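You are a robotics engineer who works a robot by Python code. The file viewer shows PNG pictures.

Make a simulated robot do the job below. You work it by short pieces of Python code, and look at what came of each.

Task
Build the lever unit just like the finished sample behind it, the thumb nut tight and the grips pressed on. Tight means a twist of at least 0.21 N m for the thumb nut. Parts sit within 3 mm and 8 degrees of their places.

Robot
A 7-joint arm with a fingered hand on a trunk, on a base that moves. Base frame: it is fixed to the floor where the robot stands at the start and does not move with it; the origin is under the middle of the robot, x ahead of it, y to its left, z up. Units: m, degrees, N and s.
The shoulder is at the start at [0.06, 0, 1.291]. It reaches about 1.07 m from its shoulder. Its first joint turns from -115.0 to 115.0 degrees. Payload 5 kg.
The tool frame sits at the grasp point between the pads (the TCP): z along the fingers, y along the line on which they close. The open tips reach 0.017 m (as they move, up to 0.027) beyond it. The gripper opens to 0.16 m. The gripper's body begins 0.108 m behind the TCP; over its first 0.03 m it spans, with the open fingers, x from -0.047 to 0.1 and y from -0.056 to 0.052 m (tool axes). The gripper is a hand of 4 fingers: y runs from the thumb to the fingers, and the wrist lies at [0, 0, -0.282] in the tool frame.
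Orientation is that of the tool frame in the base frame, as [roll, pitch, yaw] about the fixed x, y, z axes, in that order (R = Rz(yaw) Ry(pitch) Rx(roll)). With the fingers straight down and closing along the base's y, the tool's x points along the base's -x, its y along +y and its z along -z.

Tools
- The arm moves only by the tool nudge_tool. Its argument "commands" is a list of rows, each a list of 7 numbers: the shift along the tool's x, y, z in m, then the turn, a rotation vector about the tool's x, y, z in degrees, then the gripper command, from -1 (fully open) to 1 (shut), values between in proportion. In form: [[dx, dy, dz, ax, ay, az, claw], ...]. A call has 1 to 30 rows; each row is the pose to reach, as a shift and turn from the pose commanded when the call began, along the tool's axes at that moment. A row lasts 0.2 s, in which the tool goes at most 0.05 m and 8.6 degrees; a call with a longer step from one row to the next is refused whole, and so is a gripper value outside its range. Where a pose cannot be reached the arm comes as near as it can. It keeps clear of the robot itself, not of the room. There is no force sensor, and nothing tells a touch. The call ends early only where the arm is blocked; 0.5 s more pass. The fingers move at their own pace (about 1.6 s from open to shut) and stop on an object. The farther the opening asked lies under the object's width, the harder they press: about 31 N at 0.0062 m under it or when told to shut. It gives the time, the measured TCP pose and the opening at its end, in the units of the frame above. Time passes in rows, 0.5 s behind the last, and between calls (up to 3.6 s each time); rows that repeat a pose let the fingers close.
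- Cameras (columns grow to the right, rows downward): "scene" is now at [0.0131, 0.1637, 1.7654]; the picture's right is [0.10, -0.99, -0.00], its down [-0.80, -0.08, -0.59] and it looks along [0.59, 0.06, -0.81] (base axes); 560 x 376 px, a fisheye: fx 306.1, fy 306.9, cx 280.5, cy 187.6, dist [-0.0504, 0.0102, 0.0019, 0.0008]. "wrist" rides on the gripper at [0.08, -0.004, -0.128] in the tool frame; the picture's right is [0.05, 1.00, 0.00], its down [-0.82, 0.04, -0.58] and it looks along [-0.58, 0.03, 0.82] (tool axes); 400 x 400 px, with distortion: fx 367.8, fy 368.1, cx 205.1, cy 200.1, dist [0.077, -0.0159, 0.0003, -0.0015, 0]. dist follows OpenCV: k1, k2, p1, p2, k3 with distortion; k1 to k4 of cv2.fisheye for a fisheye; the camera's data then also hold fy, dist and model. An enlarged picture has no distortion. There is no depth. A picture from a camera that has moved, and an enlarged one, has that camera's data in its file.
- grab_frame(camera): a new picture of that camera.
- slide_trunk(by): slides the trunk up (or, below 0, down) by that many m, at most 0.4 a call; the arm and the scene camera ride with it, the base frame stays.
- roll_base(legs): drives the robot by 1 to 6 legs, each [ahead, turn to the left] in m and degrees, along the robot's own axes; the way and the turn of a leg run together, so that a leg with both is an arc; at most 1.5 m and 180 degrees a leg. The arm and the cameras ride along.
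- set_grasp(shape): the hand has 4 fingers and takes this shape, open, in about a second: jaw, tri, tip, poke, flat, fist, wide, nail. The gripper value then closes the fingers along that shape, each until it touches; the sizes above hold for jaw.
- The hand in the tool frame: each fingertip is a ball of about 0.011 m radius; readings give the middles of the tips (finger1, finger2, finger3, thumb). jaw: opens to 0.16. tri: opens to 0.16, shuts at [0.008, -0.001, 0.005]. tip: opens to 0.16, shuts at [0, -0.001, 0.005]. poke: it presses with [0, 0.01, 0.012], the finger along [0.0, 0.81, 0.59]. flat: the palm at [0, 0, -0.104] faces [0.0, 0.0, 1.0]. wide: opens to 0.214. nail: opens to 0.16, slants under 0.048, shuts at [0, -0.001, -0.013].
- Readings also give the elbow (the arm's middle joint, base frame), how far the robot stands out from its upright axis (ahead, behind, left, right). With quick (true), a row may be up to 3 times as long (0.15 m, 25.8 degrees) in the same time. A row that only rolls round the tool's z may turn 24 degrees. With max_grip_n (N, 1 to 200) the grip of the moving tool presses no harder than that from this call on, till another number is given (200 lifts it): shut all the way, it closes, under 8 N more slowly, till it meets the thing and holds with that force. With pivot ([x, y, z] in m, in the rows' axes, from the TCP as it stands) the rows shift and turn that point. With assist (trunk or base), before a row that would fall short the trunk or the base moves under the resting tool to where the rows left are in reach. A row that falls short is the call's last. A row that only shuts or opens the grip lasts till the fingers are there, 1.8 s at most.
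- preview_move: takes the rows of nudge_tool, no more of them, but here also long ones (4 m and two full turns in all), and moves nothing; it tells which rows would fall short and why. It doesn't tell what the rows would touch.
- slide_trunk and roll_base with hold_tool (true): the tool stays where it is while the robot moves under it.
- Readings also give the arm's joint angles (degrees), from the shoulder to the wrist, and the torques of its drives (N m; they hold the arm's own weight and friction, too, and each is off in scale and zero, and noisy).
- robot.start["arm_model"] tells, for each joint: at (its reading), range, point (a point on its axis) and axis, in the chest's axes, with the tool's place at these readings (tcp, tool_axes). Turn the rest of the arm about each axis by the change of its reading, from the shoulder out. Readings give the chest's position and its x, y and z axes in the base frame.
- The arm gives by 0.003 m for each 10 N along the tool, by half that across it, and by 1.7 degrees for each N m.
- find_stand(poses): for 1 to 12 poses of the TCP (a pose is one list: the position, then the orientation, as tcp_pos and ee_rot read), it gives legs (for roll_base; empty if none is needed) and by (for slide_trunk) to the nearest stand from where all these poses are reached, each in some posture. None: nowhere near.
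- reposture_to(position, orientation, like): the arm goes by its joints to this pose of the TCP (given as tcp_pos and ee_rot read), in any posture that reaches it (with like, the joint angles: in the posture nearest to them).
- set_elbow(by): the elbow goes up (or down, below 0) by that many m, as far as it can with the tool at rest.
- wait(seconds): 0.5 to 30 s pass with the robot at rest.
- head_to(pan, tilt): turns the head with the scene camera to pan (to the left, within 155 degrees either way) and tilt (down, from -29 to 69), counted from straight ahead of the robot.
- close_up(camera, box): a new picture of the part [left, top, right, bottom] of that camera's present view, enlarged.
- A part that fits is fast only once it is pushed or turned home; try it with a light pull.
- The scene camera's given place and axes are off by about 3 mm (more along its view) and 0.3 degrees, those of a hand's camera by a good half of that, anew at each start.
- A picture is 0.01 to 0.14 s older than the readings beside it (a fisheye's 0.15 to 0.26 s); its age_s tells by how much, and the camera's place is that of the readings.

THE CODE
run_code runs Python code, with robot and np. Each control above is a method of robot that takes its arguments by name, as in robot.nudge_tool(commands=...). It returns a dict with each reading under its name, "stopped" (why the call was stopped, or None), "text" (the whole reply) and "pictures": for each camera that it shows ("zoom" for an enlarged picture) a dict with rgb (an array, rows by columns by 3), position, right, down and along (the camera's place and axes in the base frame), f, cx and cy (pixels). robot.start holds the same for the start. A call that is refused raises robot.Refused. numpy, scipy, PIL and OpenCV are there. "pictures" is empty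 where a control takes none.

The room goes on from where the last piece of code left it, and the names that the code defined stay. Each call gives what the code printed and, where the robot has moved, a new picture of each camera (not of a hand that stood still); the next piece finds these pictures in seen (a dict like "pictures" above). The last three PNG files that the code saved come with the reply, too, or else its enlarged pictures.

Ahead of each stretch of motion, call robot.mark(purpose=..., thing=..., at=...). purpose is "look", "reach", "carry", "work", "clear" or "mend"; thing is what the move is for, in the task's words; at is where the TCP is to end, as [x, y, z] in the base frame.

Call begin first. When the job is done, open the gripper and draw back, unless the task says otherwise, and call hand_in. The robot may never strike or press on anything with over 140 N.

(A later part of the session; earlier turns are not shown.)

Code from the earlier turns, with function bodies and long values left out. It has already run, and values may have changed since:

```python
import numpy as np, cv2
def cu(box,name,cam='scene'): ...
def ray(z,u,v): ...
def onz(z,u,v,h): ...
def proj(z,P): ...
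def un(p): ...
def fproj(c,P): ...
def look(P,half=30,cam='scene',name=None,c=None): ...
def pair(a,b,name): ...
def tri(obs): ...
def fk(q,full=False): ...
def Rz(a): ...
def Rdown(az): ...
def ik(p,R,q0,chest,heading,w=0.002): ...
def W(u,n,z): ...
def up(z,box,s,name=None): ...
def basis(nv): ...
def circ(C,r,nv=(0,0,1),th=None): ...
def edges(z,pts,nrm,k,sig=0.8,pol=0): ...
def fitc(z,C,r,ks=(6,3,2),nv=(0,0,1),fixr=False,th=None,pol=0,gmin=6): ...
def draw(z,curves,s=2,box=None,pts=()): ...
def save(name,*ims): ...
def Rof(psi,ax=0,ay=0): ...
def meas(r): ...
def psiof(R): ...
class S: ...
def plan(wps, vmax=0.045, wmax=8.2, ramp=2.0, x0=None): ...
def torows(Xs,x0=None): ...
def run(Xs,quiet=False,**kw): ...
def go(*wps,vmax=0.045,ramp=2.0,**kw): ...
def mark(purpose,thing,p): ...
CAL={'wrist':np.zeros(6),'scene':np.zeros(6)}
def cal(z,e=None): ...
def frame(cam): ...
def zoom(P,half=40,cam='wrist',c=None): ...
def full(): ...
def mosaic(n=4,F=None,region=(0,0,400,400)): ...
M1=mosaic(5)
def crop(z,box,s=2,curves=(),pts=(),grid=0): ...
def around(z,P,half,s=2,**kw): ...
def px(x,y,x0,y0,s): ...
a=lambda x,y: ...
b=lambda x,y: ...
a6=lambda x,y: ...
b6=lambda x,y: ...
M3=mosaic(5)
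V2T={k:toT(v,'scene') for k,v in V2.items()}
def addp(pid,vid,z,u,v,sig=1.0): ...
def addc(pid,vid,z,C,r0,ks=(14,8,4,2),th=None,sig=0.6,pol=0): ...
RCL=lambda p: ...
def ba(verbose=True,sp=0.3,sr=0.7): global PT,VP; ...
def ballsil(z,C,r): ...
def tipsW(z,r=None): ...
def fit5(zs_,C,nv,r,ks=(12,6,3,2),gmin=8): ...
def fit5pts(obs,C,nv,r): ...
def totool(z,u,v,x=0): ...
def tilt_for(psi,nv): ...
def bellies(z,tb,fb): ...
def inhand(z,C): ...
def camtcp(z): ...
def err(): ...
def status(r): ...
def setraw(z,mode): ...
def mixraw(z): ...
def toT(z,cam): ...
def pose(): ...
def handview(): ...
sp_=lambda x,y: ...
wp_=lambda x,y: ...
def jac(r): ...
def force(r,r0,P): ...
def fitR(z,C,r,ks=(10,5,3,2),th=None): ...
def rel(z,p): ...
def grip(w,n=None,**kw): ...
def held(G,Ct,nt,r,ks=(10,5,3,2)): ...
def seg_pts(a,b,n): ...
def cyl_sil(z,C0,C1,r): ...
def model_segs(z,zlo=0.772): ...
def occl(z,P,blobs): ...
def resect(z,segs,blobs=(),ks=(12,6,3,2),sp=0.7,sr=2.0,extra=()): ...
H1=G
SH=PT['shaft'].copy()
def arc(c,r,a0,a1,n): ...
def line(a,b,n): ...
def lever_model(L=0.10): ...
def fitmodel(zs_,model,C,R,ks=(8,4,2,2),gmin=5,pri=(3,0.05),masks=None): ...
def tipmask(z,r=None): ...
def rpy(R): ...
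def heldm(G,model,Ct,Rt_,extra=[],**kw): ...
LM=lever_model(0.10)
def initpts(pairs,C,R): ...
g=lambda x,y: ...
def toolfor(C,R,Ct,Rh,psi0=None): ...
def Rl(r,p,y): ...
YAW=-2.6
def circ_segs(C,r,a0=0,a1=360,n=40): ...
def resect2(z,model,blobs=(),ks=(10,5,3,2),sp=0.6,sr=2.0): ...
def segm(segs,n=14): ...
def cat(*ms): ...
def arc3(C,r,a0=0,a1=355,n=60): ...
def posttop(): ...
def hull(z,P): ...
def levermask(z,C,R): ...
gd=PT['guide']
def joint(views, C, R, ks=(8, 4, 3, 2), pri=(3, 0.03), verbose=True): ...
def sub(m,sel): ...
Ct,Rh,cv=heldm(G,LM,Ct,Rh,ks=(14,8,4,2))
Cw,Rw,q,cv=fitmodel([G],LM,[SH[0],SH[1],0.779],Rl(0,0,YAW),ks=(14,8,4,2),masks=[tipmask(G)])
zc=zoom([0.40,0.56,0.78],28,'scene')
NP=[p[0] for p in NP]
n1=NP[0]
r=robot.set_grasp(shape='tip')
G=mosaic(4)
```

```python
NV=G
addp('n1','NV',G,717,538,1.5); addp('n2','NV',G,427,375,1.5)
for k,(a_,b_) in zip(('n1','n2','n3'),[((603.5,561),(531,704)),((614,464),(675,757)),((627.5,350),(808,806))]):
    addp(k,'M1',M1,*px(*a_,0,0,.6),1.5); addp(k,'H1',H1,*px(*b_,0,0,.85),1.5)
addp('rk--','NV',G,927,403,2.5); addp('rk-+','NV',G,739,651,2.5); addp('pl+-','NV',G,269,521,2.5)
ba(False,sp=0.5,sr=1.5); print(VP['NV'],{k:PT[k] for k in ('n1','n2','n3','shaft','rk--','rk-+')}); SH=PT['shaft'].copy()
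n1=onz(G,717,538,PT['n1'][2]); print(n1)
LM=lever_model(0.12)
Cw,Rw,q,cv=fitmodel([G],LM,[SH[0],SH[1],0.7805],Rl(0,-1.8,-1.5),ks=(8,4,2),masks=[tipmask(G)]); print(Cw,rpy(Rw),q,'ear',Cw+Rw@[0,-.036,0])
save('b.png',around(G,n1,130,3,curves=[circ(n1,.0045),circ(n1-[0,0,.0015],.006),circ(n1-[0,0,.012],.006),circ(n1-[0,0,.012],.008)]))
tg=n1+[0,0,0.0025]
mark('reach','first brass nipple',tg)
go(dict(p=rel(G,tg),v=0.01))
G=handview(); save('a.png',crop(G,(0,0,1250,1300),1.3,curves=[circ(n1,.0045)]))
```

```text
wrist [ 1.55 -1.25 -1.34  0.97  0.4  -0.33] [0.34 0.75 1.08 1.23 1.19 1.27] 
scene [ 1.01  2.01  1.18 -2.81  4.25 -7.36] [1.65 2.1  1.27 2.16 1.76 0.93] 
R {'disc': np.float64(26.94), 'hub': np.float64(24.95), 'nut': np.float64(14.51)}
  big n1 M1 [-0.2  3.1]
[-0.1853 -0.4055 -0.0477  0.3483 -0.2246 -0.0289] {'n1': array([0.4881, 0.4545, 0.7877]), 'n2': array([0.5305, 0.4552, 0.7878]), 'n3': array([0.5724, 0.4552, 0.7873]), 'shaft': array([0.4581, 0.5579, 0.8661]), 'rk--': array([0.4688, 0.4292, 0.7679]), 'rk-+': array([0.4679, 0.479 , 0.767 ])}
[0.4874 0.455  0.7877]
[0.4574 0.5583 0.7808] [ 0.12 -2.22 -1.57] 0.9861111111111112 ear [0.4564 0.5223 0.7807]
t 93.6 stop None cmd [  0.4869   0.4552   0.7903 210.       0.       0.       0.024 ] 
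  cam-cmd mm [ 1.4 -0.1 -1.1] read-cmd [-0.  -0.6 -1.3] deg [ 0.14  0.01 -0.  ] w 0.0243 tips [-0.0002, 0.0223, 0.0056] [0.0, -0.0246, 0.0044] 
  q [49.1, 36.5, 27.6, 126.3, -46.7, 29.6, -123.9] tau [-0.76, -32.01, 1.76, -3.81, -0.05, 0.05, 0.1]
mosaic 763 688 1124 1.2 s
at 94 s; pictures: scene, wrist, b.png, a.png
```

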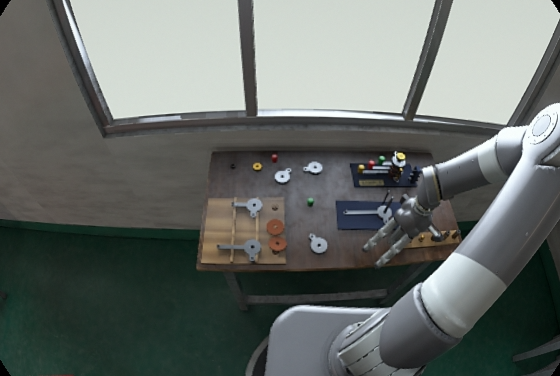

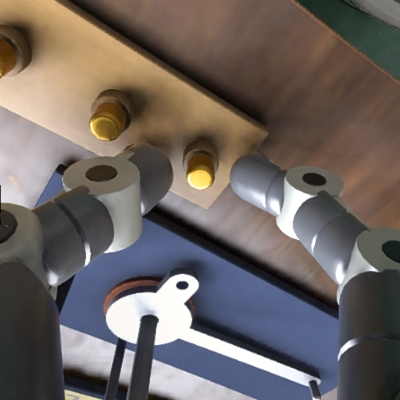

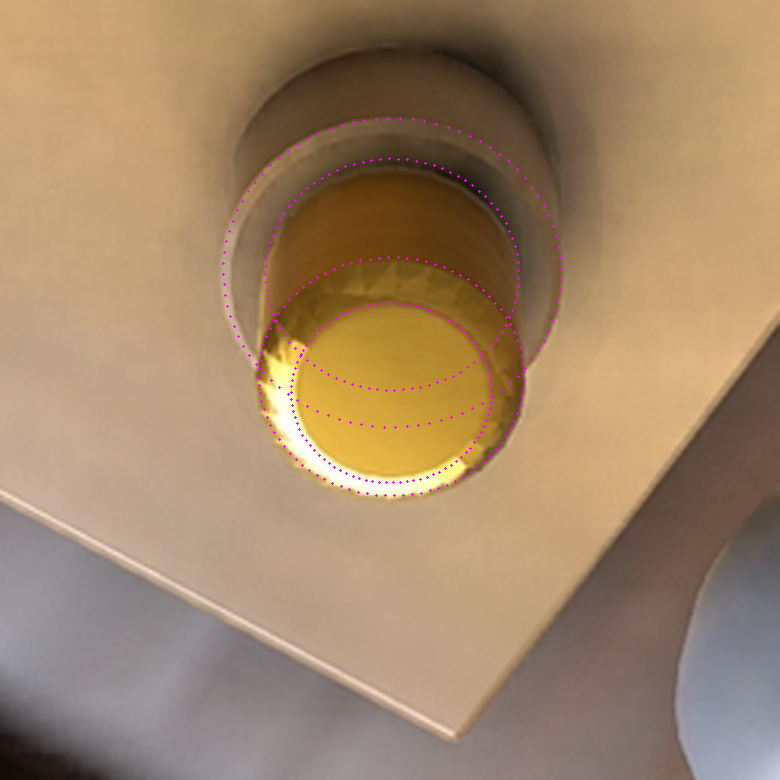

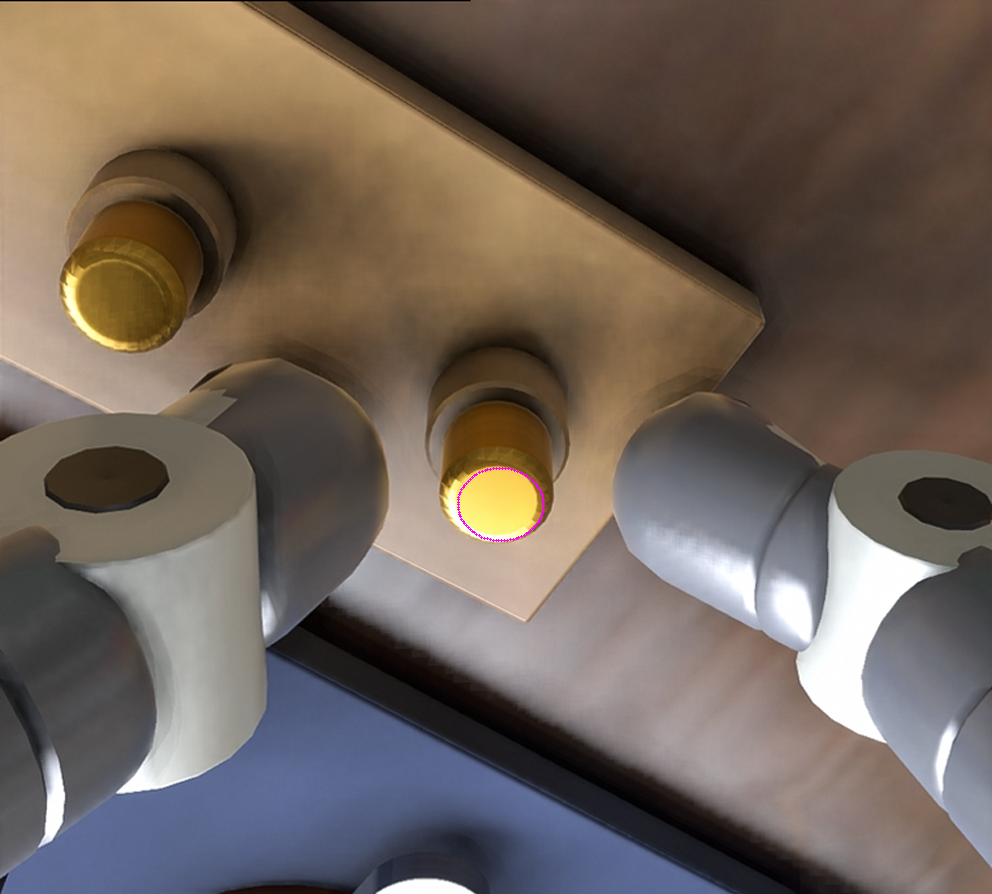

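```python
grip(0.004,8)
def near(): return mosaic(1,region=(160,125,245,210))
def near2():
    z=toT(robot.close_up(camera='wrist',box=[155,120,250,215])['pictures']['zoom'],'wrist'); return z
G=near2(); print(G['f']); save('a.png',crop(G,(0,0,400,400),2.2,curves=[circ(n1,.0045)],grid=50))
```

```text
t 95.1 stop None cmd [  0.4869   0.4552   0.7903 210.       0.       0.       0.004 ] 
  cam-cmd mm [ 1.1 -0.1 -0.9] read-cmd [-0.3 -0.6 -1.1] deg [ 0.17 -0.01  0.04] w 0.0105 tips [-0.0002, 0.0141, 0.0061] [0.0002, -0.0158, 0.0019] 
  q [49.0, 36.5, 27.6, 126.4, -46.6, 29.6, -123.9] tau [0.16, -30.59, 0.77, -4.18, -0.04, 0.14, 0.12]
1550.4
at 95 s; pictures: scene, wrist, a.png
```

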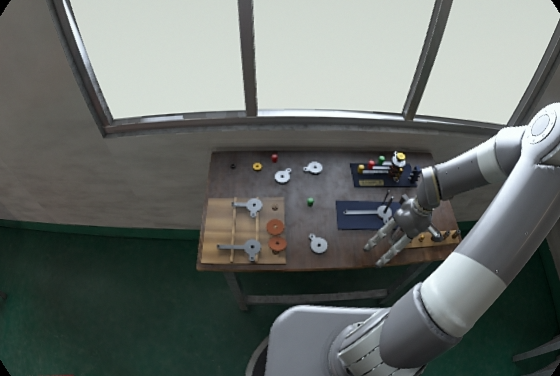

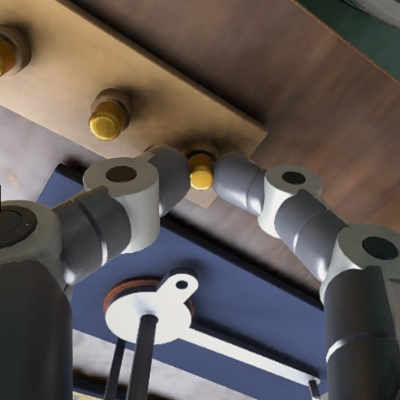

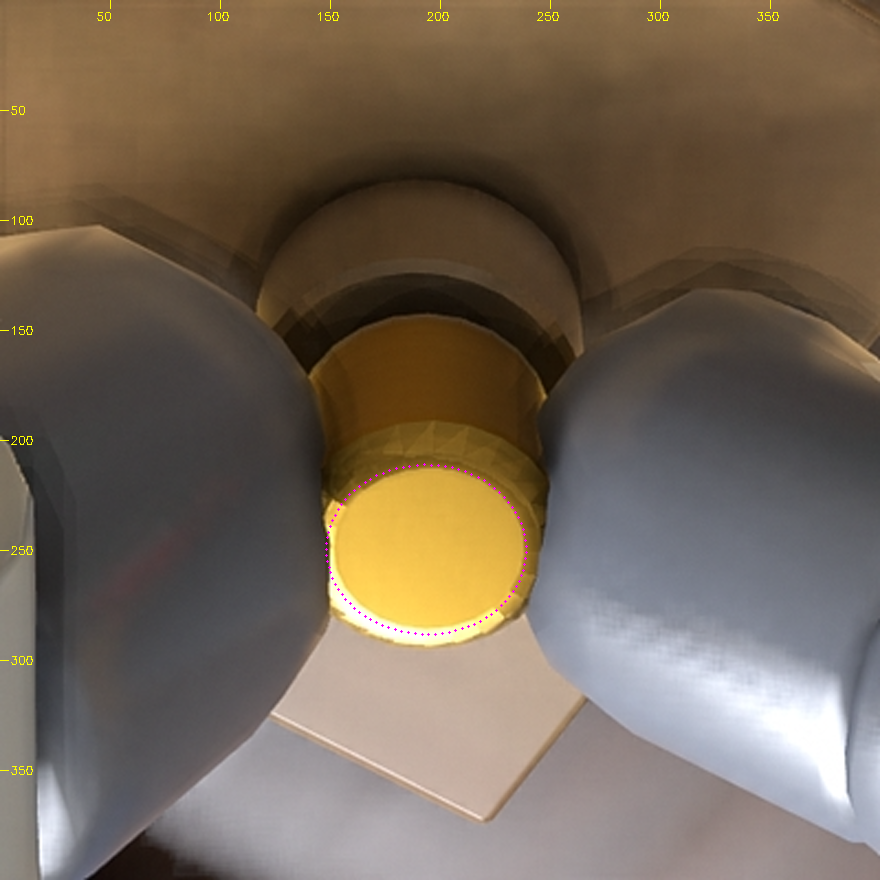

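```python
Fw=toT(robot.close_up(camera='wrist',box=[0,0,400,400])['pictures']['zoom'],'wrist')
wr=seen['wrist']
def undist(u,v):
    K=np.array([[wr['f'],0,wr['cx']],[0,wr['fy'],wr['cy']],[0,0,1]]); p=cv2.undistortPoints(np.array([[[u,v]]],float),K,np.array(wr['dist'],float))[0,0]
    return Fw['cx']+Fw['f']*p[0],Fw['cy']+Fw['f']*p[1]
for nm,(u,v,x) in dict(tdip=(122,175,.015),tmcp=(8,229,.017),fdip=(293,177,.012),fpip=(379,247,.013)).items(): print(nm,totool(Fw,*undist(u,v),x))
print('w68',totool(M3,118/.6,458/.6,.015),totool(M3,953/.6,490/.6,.012))
S.shape='tip'
def handspheres(w,shape):
    h=max(w,0.004)/2
    if shape=='tip':
        f=[(h+.010,.006,.0115),(h+.026,-.019,.016),(h*.7+.041,-.055,.017),(.038,-.105,.015)]; t=[(-h-.012,.004,.014),(-h-.025,-.025,.02),(-h*.7-.046,-.058,.022),(-.035,-.11,.02)]
    else:
        dz=np.interp(w,[.03,.056,.1],[0,.008,.018])
        f=[(h+.010,-.012+dz,.0125),(h+.034,-.022+dz*.4,.016),(h*.7+.05,-.058,.017),(.038,-.105,.015)]; t=[(-h-.013,-.014+dz,.015),(-h-.034,-.0235+dz*.4,.02),(-h*.7-.057,-.056,.022),(-.035,-.11,.02)]
    out=[]
    def chain(nm,x,ch):
        for i in range(len(ch)-1):
            for s in np.linspace(0,1,4)[:-1] if i<len(ch)-2 else np.linspace(0,1,4):
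                a=np.array(ch[i])*(1-s)+np.array(ch[i+1])*s; out.append((nm+str(i),x,a[0],a[1],a[2] if s in(0,1) else a[2]*.85))
    chain('f',0,f); chain('t',0,t)
    for x,nm in ((.03,'s1_'),(-.03,'s3_')):
        chain(nm,x,[(.124,-.014,.013),(.107,-.035,.015),(.083,-.064,.016),(.04,-.105,.015)])
        if S.sq: chain(nm,x,[(.124-.025*S.sq,-.014+.017*S.sq,.013),(.107-.017*S.sq,-.035+.01*S.sq,.015),(.083-.01*S.sq,-.064+.006*S.sq,.016),(.04,-.105,.015)])
    for x in (-.03,0,.03):
        for y in (-.036,0,.033): out.append(('palm',x,y,-.124,.02)); out.append(('palm',x,y,-.15,.022))
    for x in (.06,.085): out.append(('cam',x,-.004,-.128,.022))
    for z in (-.19,-.23,-.28): out.append(('wrist',0,0,z,.055))
    return [o[0] for o in out],np.array([o[1:] for o in out])
S.sq=0.7
def cylo(u,n,r,top): return ('c',np.array([u,n]),r,top)
def boxo(u,n,hu,hn,top,yaw=0): return ('b',np.array([u,n]),(hu,hn),top,yaw)
OB_={'table':boxo(.305,.614,.435,.23,.762),'wall':boxo(.3,1.05,2,.2,2),'plate':boxo(.42,.555,.122,.053,.770,-2.6),'post':boxo(.5217,.5189,.007,.013,.845,-2.6),'shaft':cylo(*SH[:2],.005,.866),'guide':cylo(*PT['guide'][:2],.003,.847),
'stack':cylo(*SH[:2],.027,.781),'arm':boxo(.385,.561,.068,.006,.779,-2.6),'pinL':cylo(.323,.563,.003,.791),'rack':boxo(.597,.455,.13,.025,.768),'n2':cylo(*PT['n2'][:2],.008,.788),'n3':cylo(*PT['n3'][:2],.008,.788),
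'a1':cylo(*PT['a1'][:2],.009,.809),'a2':cylo(*PT['a2'][:2],.009,.809),'a3':cylo(*PT['a3'][:2],.009,.809),'tray':boxo(.007,.511,.125,.115,.768),
'splate':boxo(.497,.722,.122,.053,.770),'sstack':cylo(.533,.722,.027,.868),'sear':cylo(.533,.686,.009,.837),'spost':boxo(.596,.686,.022,.013,.845),'sarms':boxo(.465,.722,.08,.013,.858),
'green':cylo(.2195,.612,.012,.793),'yellow':cylo(.664,.655,.012,.793),'red':cylo(.1,.792,.012,.793),'nut':cylo(.039,.749,.015,.778),'sp1':cylo(.241,.749,.025,.776),'sp2':cylo(.125,.708,.025,.776),'sp3':cylo(.2316,.4508,.025,.776),
'd2':cylo(.1015,.5116,.027,.781),'d3':cylo(.108,.456,.027,.784),'lm':cylo(.035,.4424,.025,.783),'ls':cylo(.0334,.5972,.025,.783),'lmarm':boxo(-.025,.4424,.045,.006,.783),'lsarm':boxo(-.01,.597,.032,.006,.783),'lmpin':cylo(-.066,.442,.003,.795),'lspin':cylo(-.035,.597,.003,.795),'railR':boxo(.047,.511,.004,.113,.7775),'railL':boxo(-.029,.511,.004,.113,.7775)}
def sdf(o,P):
    if o[0]=='c': dh=np.linalg.norm(P[:,:2]-o[1],axis=1)-o[2]
    else:
        q=np.abs((P[:,:2]-o[1])@Rz(o[4])[:2,:2])-o[2]; dh=np.linalg.norm(np.maximum(q,0),axis=1)+np.minimum(q.max(1),0)
    dz=P[:,2]-o[3]; return np.hypot(np.maximum(dh,0),np.maximum(dz,0))+np.minimum(np.maximum(dh,dz),0)
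def clear(Xs,thr=0.006,skip=(),wmin=None,shape=None):
    Xs=np.atleast_2d(Xs); res={}
    if len(Xs)>1: Xs=np.vstack([Xs[:1]]+[Xs[i]+(Xs[i+1]-Xs[i])*t for i in range(len(Xs)-1) for t in (.25,.5,.75,1)])
    for j,x in enumerate(Xs):
        nm,sp=handspheres(max(x[6],wmin or 0),shape or S.shape); P=x[:3]+sp[:,:3]@Rof(*x[3:6]).T
        for k,o in OB_.items():
            if k in skip: continue
            d=sdf(o,P)-sp[:,3]; i=d.argmin()
            if d[i]<thr and d[i]<res.get(k,(9,))[0]: res[k]=(d[i],nm[i],j/4)
    print('clear:',{k:(round(v[0]*1e3,1),v[1],v[2]) for k,v in res.items()},'rows',(len(Xs)-1)//4+1)
EAR=Cw+Rw@[0,-.036,0]; NT=inhand(G,n1); print(NT)
hv=np.r_[EAR[:2],0.8085]
X=plan([dict(z=0.822,v=0.008,r=0.012),dict(p=[0.452,0.465,0.825],psi=206,r=0.02,v=0.025),dict(p=hv+[0,0,0.012],r=0.008,v=0.025),dict(p=hv,v=0.008)])
clear(X,wmin=.012); clear(np.r_[EAR[:2],0.7965,206,0,0,0.022])
```

```text
tdip [ 0.015  -0.0272 -0.0209]
tmcp [ 0.017  -0.0502 -0.0531]
fdip [ 0.012   0.0337 -0.0123]
fpip [ 0.013   0.0502 -0.0502]
w68 [ 0.015  -0.0514 -0.022 ] [ 0.012   0.0599 -0.0162]
[0.0002 0.0001 0.0021]
clear: {'post': (np.float64(3.9), 't2', 0.0)} rows 11
clear: {'post': (np.float64(-2.2), 't2', 0.0), 'stack': (np.float64(-1.5), 't0', 0.0)} rows 1
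at 95 s; pictures: 613_zoom.png
```

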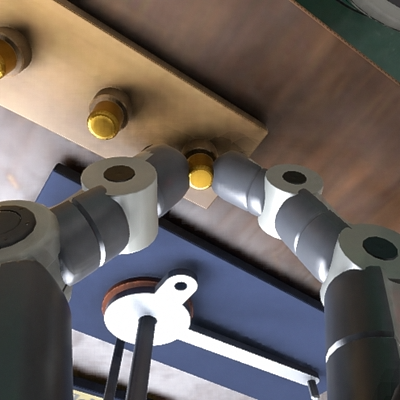

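```python
X=plan([dict(z=0.822,v=0.008,r=0.012),dict(p=[0.448,0.462,0.828],psi=214,r=0.02,v=0.025),dict(p=hv+[0,0,0.012],r=0.008,v=0.025),dict(p=hv,v=0.008)])
clear(X,wmin=.012); clear(np.r_[EAR[:2],0.7975,214,0,0,0.02])
mark('carry','first brass nipple',hv)
run(X)
G=near2(); GF=mosaic(3)
Nw=G['tcp']+G['Rt']@NT
save('a.png',crop(G,(0,0,400,400),2.2,curves=[circ(Nw,.0045),circ(EAR,.0034),circ(Nw-[0,0,.011],.006)],grid=50),crop(GF,(100,100,1000,1000),1,curves=[cv]))
```

```text
clear: {'post': (np.float64(3.9), 't2', 0.0), 'shaft': (np.float64(5.1), 't1', 9.0)} rows 11
clear: {'post': (np.float64(4.9), 't2', 0.0), 'stack': (np.float64(-1.4), 't0', 0.0)} rows 1
t 97.7 stop None cmd [  0.4564   0.5223   0.8085 214.       0.       0.       0.004 ] 
  cam-cmd mm [ 0.7  0.6 -0.6] read-cmd [ 1.3 -1.  -1.2] deg [ 0.14 -0.02 -0.02] w 0.0105 tips [-0.0002, 0.0141, 0.0061] [0.0002, -0.0158, 0.0019] 
  q [44.1, 38.9, 32.1, 118.5, -47.5, 38.1, -125.3] tau [-0.27, -33.07, 2.54, -5.38, -0.07, -0.02, 0.16]
mosaic 1094 1105 1015 3.0 s
at 98 s; pictures: scene, wrist, a.png
```

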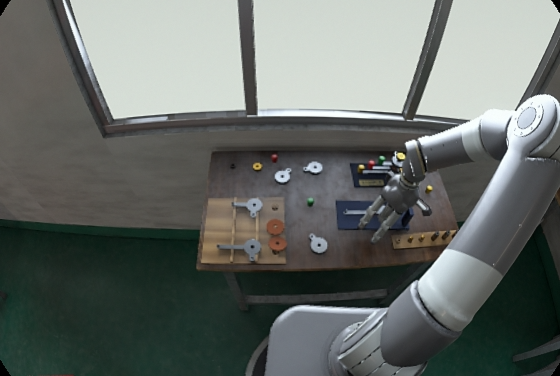

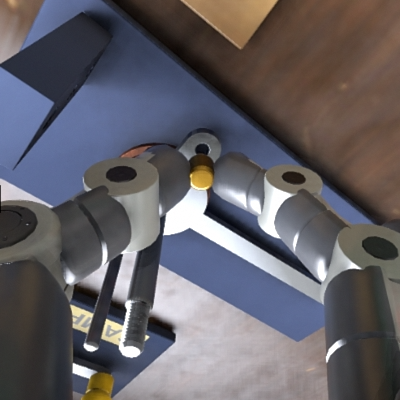

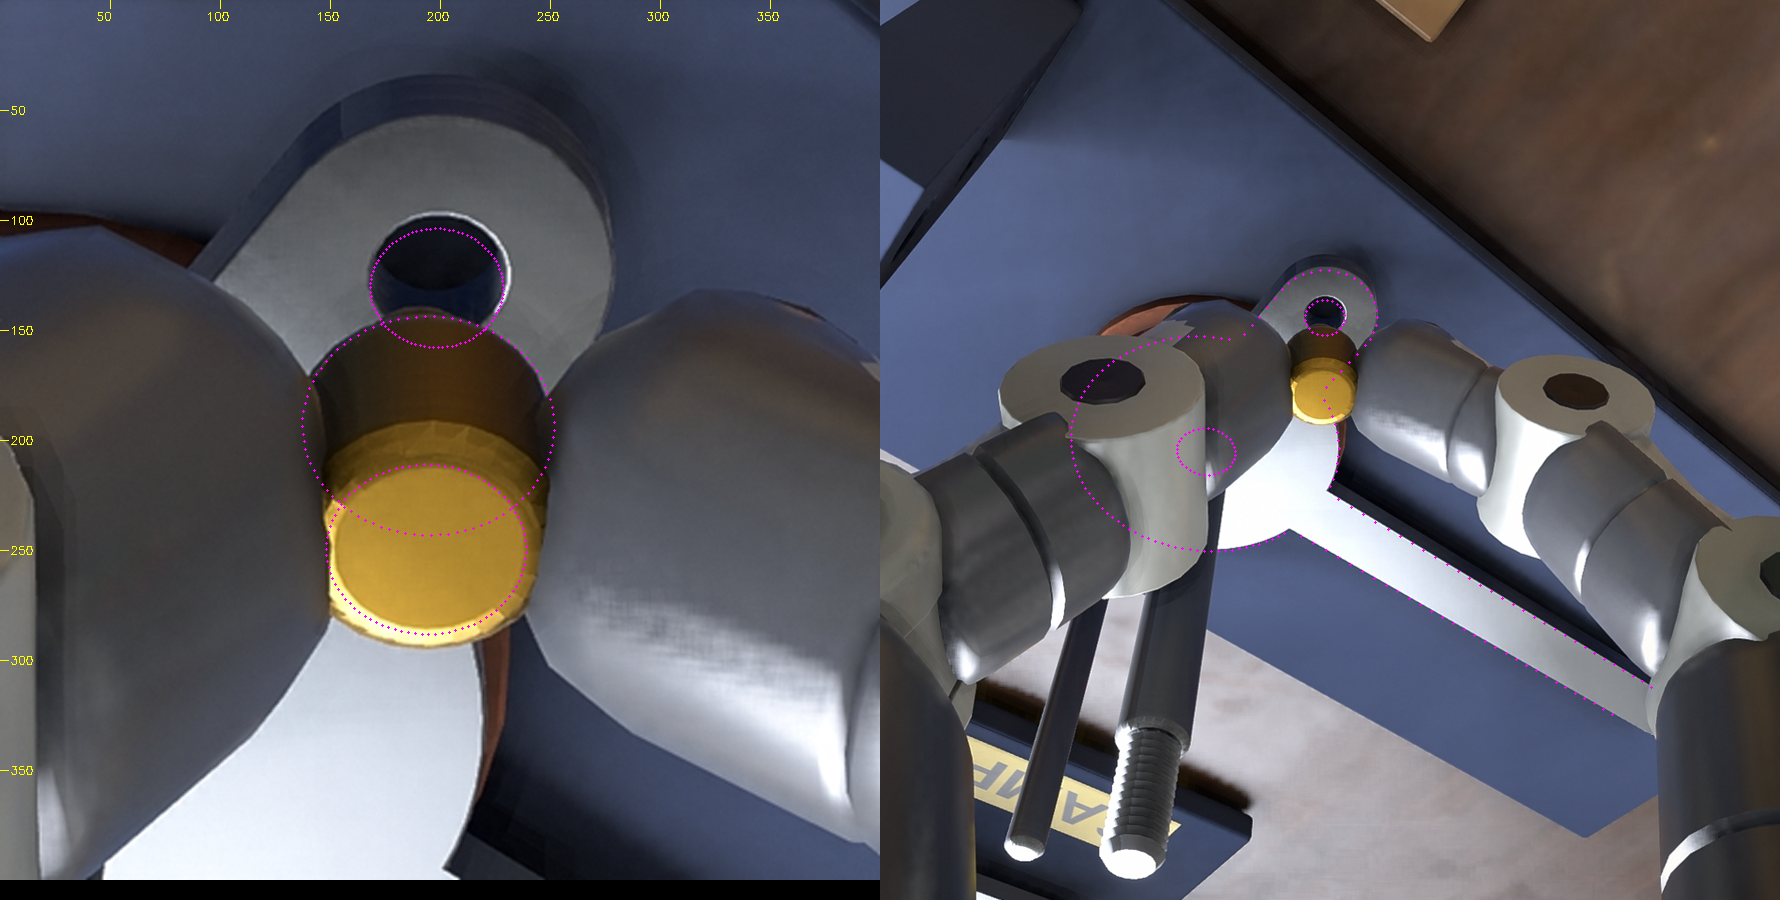

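```python
def circm(C,r,n=24): return arc3(np.array(C),r,0,360-360/n,n)
LW=(Cw+LM[0]@Rw.T,LM[1]@Rw.T)
P=resect2(GF,cat(LW,circm(SH,.00297),circm(PT['guide'],.0015,12),segm(cyl_sil(GF,np.r_[SH[:2],.83],np.r_[SH[:2],.847],.005)),segm(cyl_sil(GF,np.r_[gd[:2],.81],np.r_[gd[:2],.845],.003))),tipmask(GF)+[hull(GF,np.vstack([circ(Nw,.006),circ(Nw-[0,0,.011],.006)]))],ks=(8,4,2))
Ce,re,q=fitc(G,EAR,.00342,ks=(10,5,3),th=np.radians(np.linspace(0,360,90)),fixr=True); print('ear seen',Ce,q)
d_img=(Ce-Nw)[:2]; d_res=(EAR-(GF['tcp']+GF['Rt']@NT))[:2]; print(d_img*1e3,d_res*1e3)
d=0.5*(d_img+d_res)
mark('carry','first brass nipple',np.r_[EAR[:2],0.7975])
go(dict(d=[d[0],d[1],-0.002],v=0.003,r=0.001),dict(z=0.7975,v=0.003),ramp=1)
G=near2(); Nw=G['tcp']+G['Rt']@NT
save('a.png',crop(G,(0,0,400,400),2.2,curves=[circ(Nw,.0045),circ(EAR,.0034),circ(Nw-[0,0,.011],.006)],grid=50))
```

```text
resect [-0.51  0.24  1.32 -0.12  2.26  3.37] n 177 med px 0.44 true-cmd mm [-0.13  1.18 -1.21]
ear seen [0.4567 0.5217 0.7807] 0.6222222222222222
[ 0.0382 -0.75  ] [ 0.1677 -0.9701]
t 98.8 stop None cmd [  0.4565   0.5215   0.7975 214.       0.       0.       0.004 ] 
  cam-cmd mm [ 0.6 -1.6  1.2] read-cmd [ 1.8 -0.8  0.7] deg [ 0.16 -0.13 -0.  ] w 0.0106 tips [-0.0002, 0.0141, 0.0061] [0.0002, -0.0158, 0.0019] 
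  q [43.4, 39.8, 31.0, 118.6, -48.2, 36.7, -124.1] tau [-0.53, -31.47, 2.09, -3.85, -0.03, 0.03, 0.09]
at 99 s; pictures: scene, wrist, a.png
```

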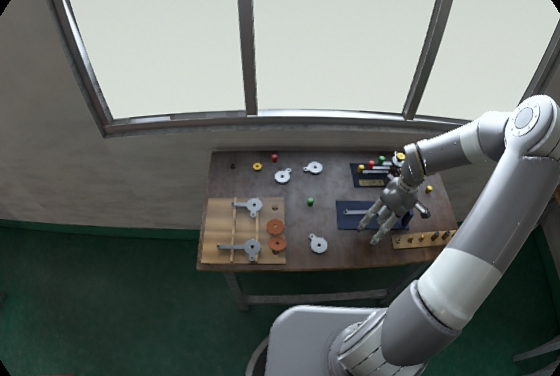

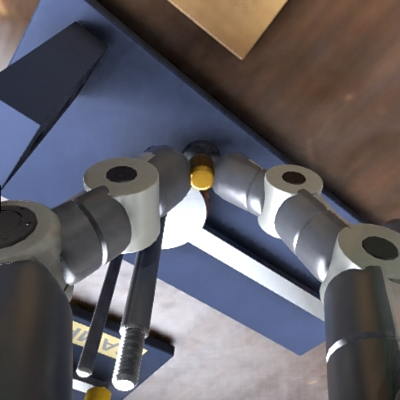

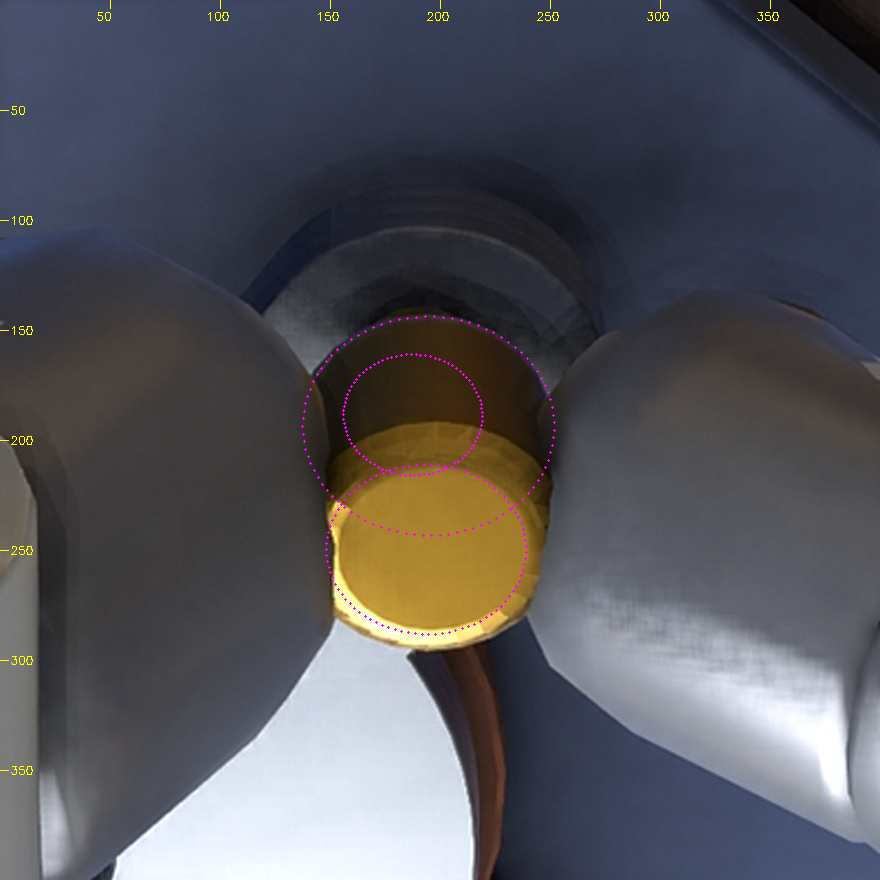

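```python
Z=toT(robot.close_up(camera='wrist',box=[170,125,236,191])['pictures']['zoom'],'wrist')
def gam(im,g=0.5): return (255*(im/255.)**g).astype(np.uint8)
GF=mosaic(3)
P=resect2(GF,cat(sub(LW,LM[0][:,1]>-0.03),circm(SH,.00297),circm(PT['guide'],.0015,12),segm(cyl_sil(GF,np.r_[SH[:2],.83],np.r_[SH[:2],.847],.005)),segm(cyl_sil(GF,np.r_[gd[:2],.81],np.r_[gd[:2],.845],.003))),tipmask(GF)+[hull(GF,np.vstack([circ(Nw,.006),circ(Nw-[0,0,.011],.006)]))],ks=(10,5,3,2),sp=1.0)
Z['e']=GF['e']; cal(Z,CAL['wrist']+GF['e']); Nw=GF['tcp']+GF['Rt']@NT; print(Nw,EAR)
zc=zoom(EAR,22,'scene')
save('a.png',gam(crop(Z,(0,0,400,400),2.2,curves=[LW[0],circ(Nw-[0,0,.016],.003),circ(Nw-[0,0,.011],.006)])),gam(around(zc,EAR,110,4),0.7))
save('b.png',crop(GF,(100,100,1000,1100),1,curves=[P]))
```

```text
mosaic 1094 1105 1015 2.9 s
resect [-0.86  0.07 -0.48  2.81  0.24 -0.79] n 113 med px 0.37 true-cmd mm [ 1.32 -0.77  0.79]
[0.4578 0.5205 0.7961] [0.4564 0.5223 0.7807]
at 99 s; pictures: a.png, b.png
```

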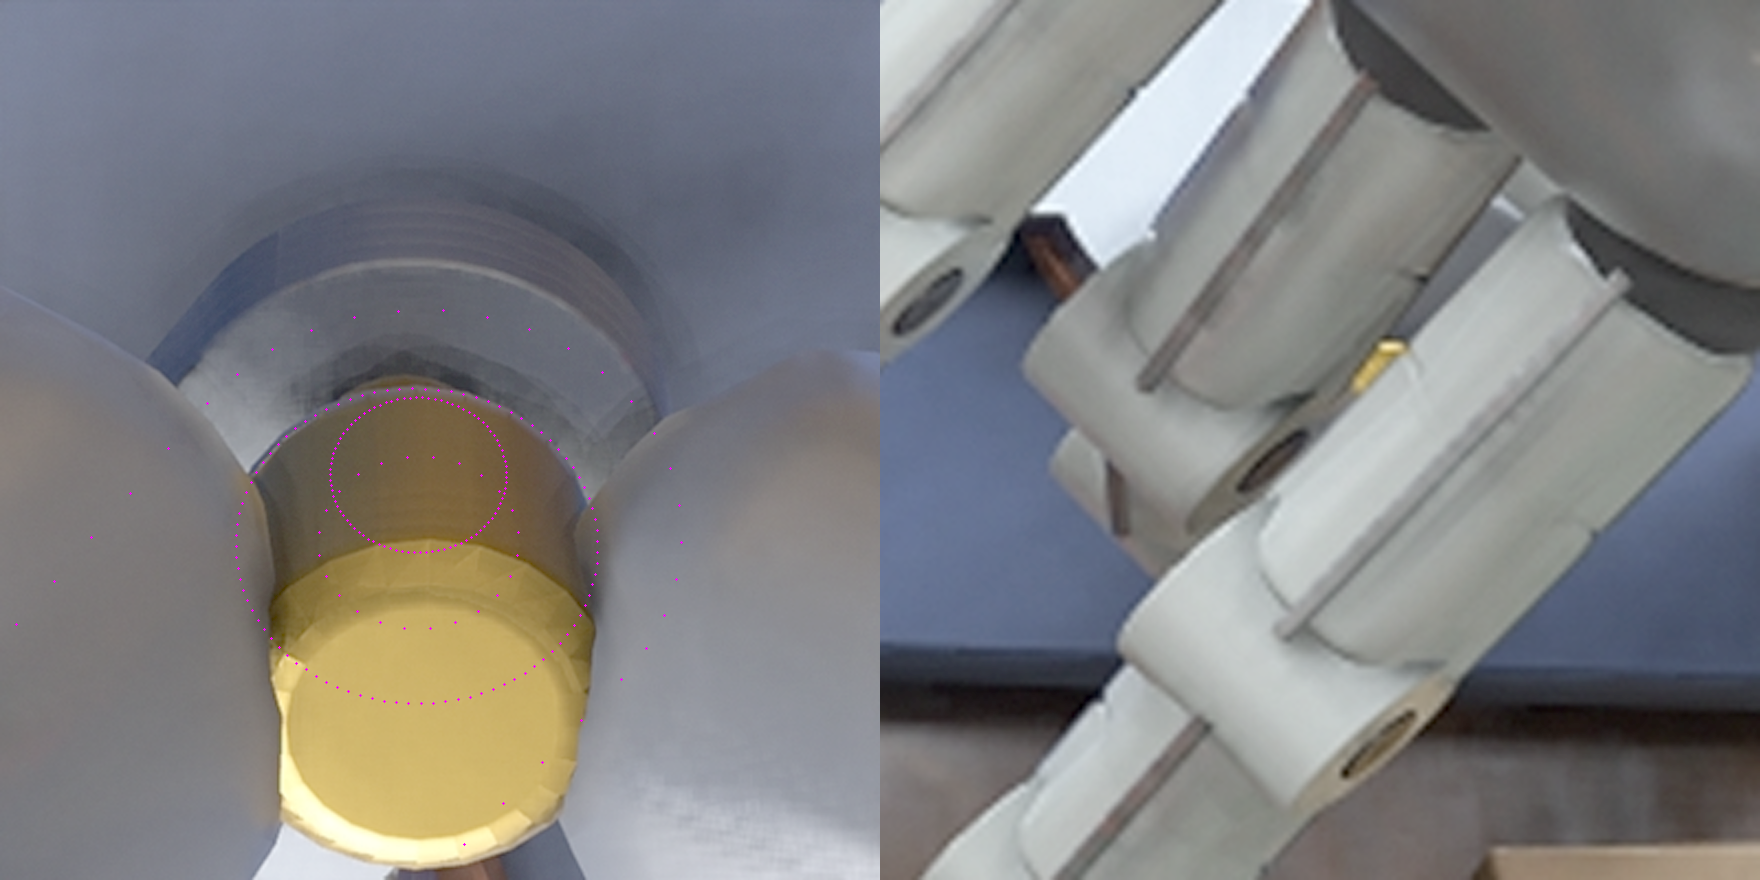

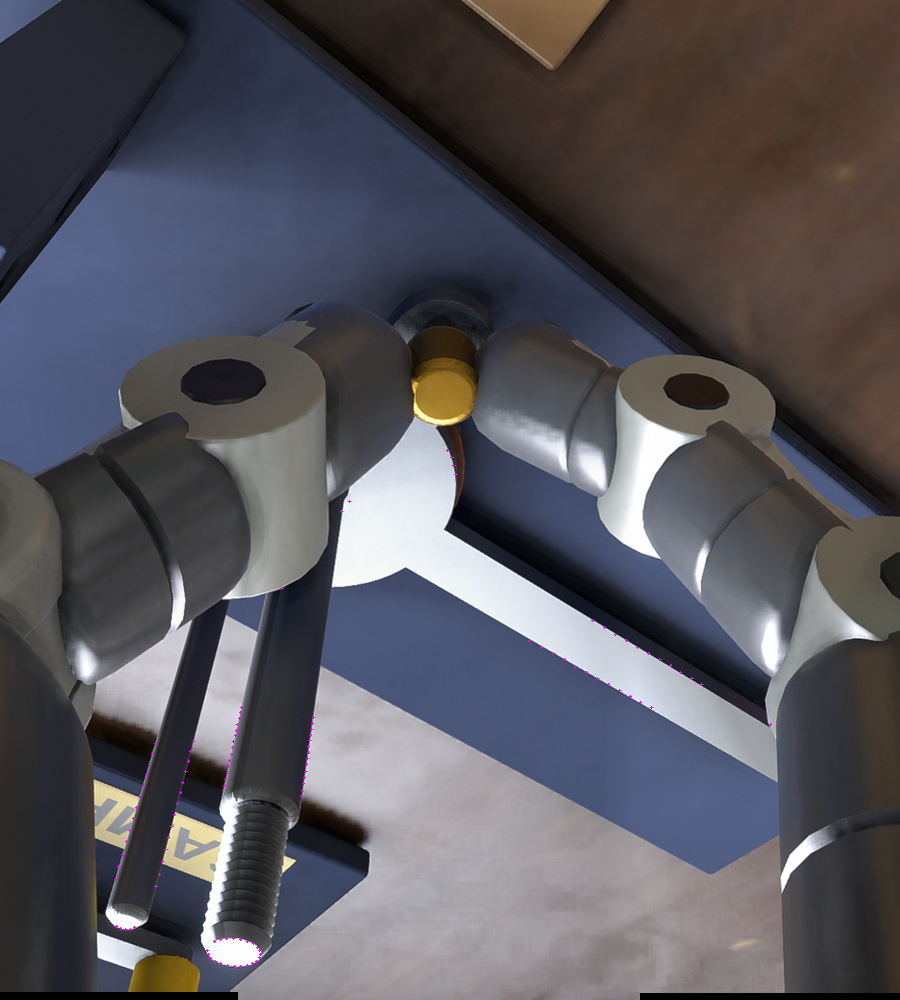

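```python
mark('mend','first brass nipple',np.r_[EAR[:2],0.80])
Rg=Rof(*S.x[3:6])
x=S.x.copy(); x[2]+=0.003; x1=x.copy(); x1[:3]+=Rg@np.array([-0.0012,-0.0002,0]); x1[2]+=0.0005
run([x,x1])
def earview(zear):
    GF=mosaic(3); Z=toT(robot.close_up(camera='wrist',box=[170,125,236,191])['pictures']['zoom'],'wrist')
    return GF,Z
GF,Z=earview(0)
Nw=GF['tcp']+GF['Rt']@NT
def static_front(z): return cat(circm(SH,.00297),circm(PT['guide'],.0015,12),segm(cyl_sil(z,np.r_[SH[:2],.835],np.r_[SH[:2],.847],.005)),segm(cyl_sil(z,np.r_[gd[:2],.825],np.r_[gd[:2],.845],.003)))
nmask=lambda z,Nw:[hull(z,np.vstack([circ(Nw,.006),circ(Nw-[0,0,.011],.006)]))]
P=resect2(GF,cat(LW,static_front(GF)),tipmask(GF)+nmask(GF,Nw),ks=(10,5,3,2),sp=1.0)
cal(Z,CAL['wrist']+GF['e']); Nw=GF['tcp']+GF['Rt']@NT; print(Nw,EAR,GF['Rt'].T@(EAR-Nw)*1e3)
save('a.png',gam(crop(Z,(0,0,400,400),2.2,curves=[LW[0],circ(Nw-[0,0,.017],.003),circ(Nw-[0,0,.011],.006)])),crop(GF,(200,200,1000,1100),1,curves=[P]))
```

```text
t 99.4 stop None cmd [  0.456    0.5226   0.801  214.       0.       0.       0.004 ] 
  cam-cmd mm [ 0.6 -0.7 -0.9] read-cmd [ 0.7 -2.2 -2.1] deg [ 0.2  -0.06 -0.06] w 0.0106 tips [-0.0002, 0.0141, 0.0061] [0.0002, -0.0158, 0.0019] 
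  q [43.4, 39.7, 31.2, 118.6, -48.1, 37.0, -124.3] tau [0.08, -32.67, 2.47, -5.11, -0.1, 0.21, 0.07]
mosaic 1094 1105 1015 3.1 s
resect [-0.36 -0.08  1.16 -0.55  3.48  3.6 ] n 163 med px 0.35 true-cmd mm [-0.27  0.05 -1.41]
[0.4557 0.5224 0.7974] [0.4564 0.5223 0.7807] [ 0.4937 -0.5931 16.7159]
at 99 s; pictures: scene, wrist, a.png
```

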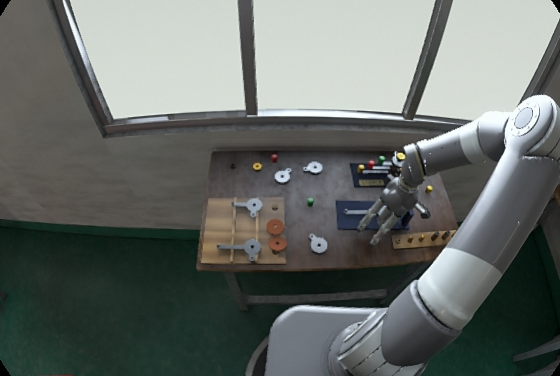

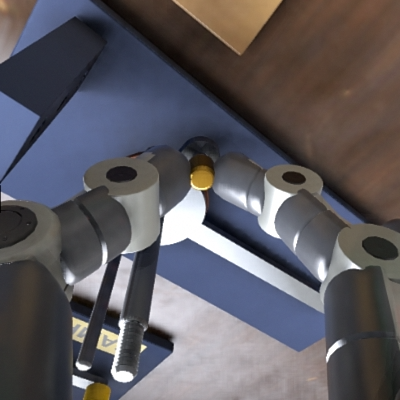

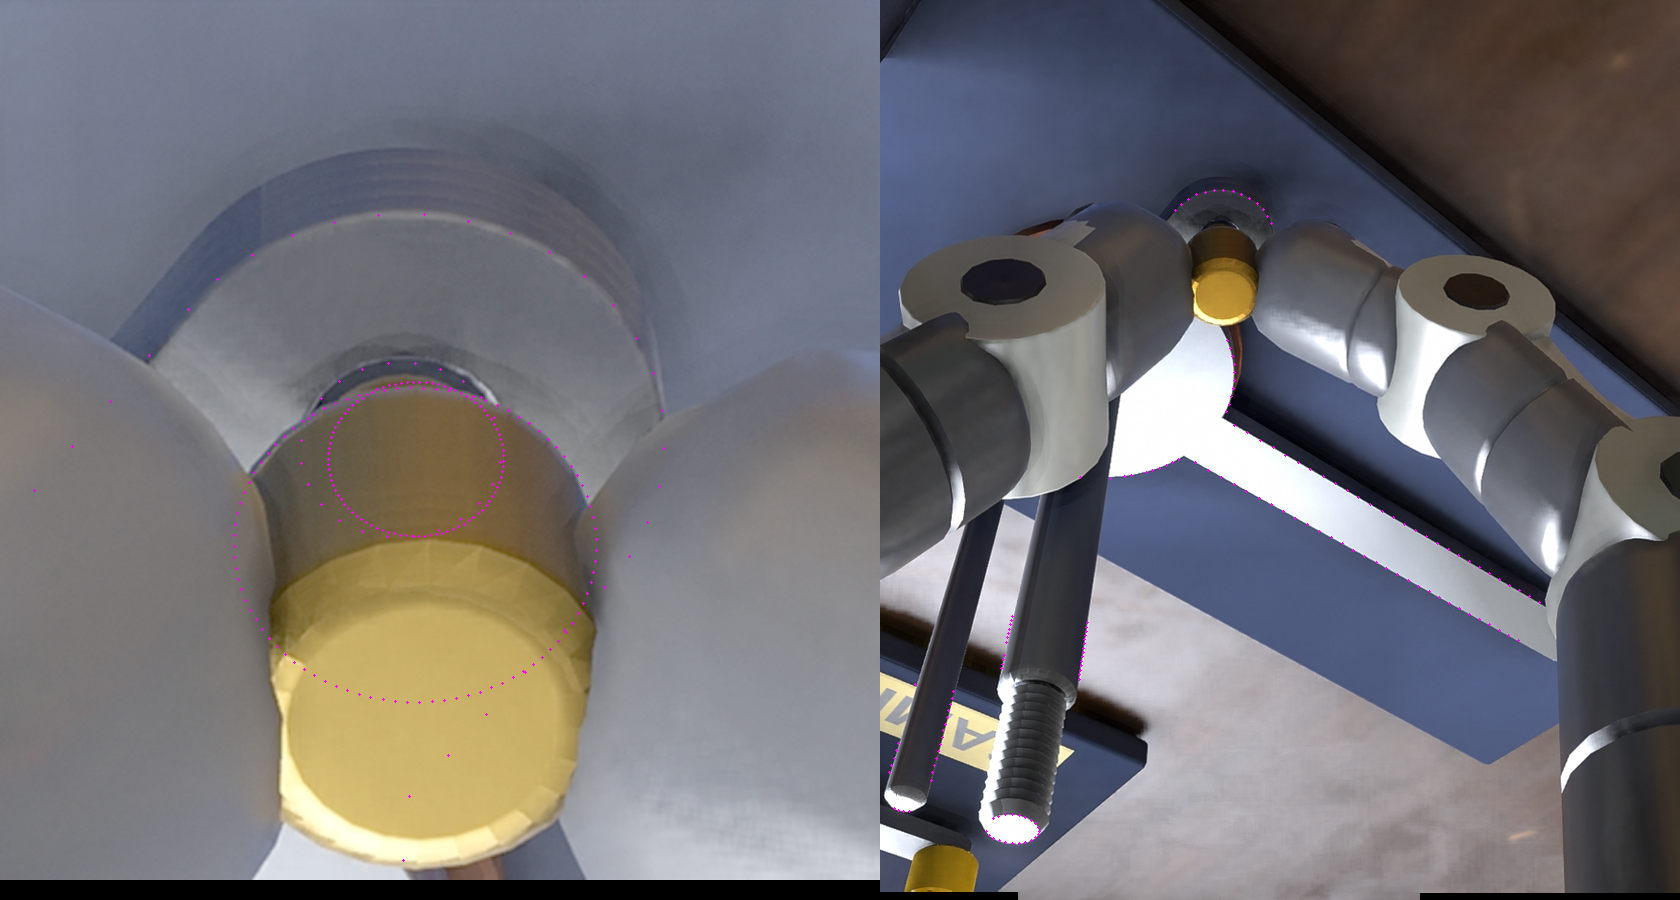

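```python
mark('carry','first brass nipple',np.r_[EAR[:2],0.797])
x=S.x.copy(); x[2]-=0.0017; x1=x.copy(); x1[2]-=0.0018
run([x,x1])
GF,Z=earview(0); Nw=GF['tcp']+GF['Rt']@NT
P=resect2(GF,cat(LW,static_front(GF)),tipmask(GF)+nmask(GF,Nw),ks=(10,5,3,2),sp=1.0)
cal(Z,CAL['wrist']+GF['e']); Nw=GF['tcp']+GF['Rt']@NT; print(Nw,EAR,GF['Rt'].T@(EAR-Nw)*1e3)
save('a.png',gam(crop(Z,(0,0,400,400),2.2,curves=[LW[0],circ(Nw-[0,0,.017],.003),circ(Nw-[0,0,.011],.006)])),crop(GF,(200,200,1000,1100),1,curves=[P]))
```

```text
t 100.0 stop None cmd [  0.456    0.5226   0.7975 214.       0.       0.       0.004 ] 
  cam-cmd mm [-0.8  0.   1. ] read-cmd [ 1.4 -0.3 -0.9] deg [ 0.16 -0.12 -0.  ] w 0.0107 tips [-0.0002, 0.0141, 0.0061] [0.0002, -0.0158, 0.0019] 
  q [43.2, 40.0, 31.0, 118.4, -48.2, 36.8, -124.0] tau [-0.53, -32.75, 1.68, -4.53, 0.0, 0.22, 0.23]
mosaic 1094 1105 1015 2.9 s
resect [-1.14 -0.12 -0.28  1.12  0.19 -1.16] n 111 med px 0.34 true-cmd mm [0.74 0.36 0.56]
[0.4567 0.5227 0.7959] [0.4564 0.5223 0.7807] [ 0.1447  0.5133 15.1859]
at 100 s; pictures: scene, wrist, a.png
```

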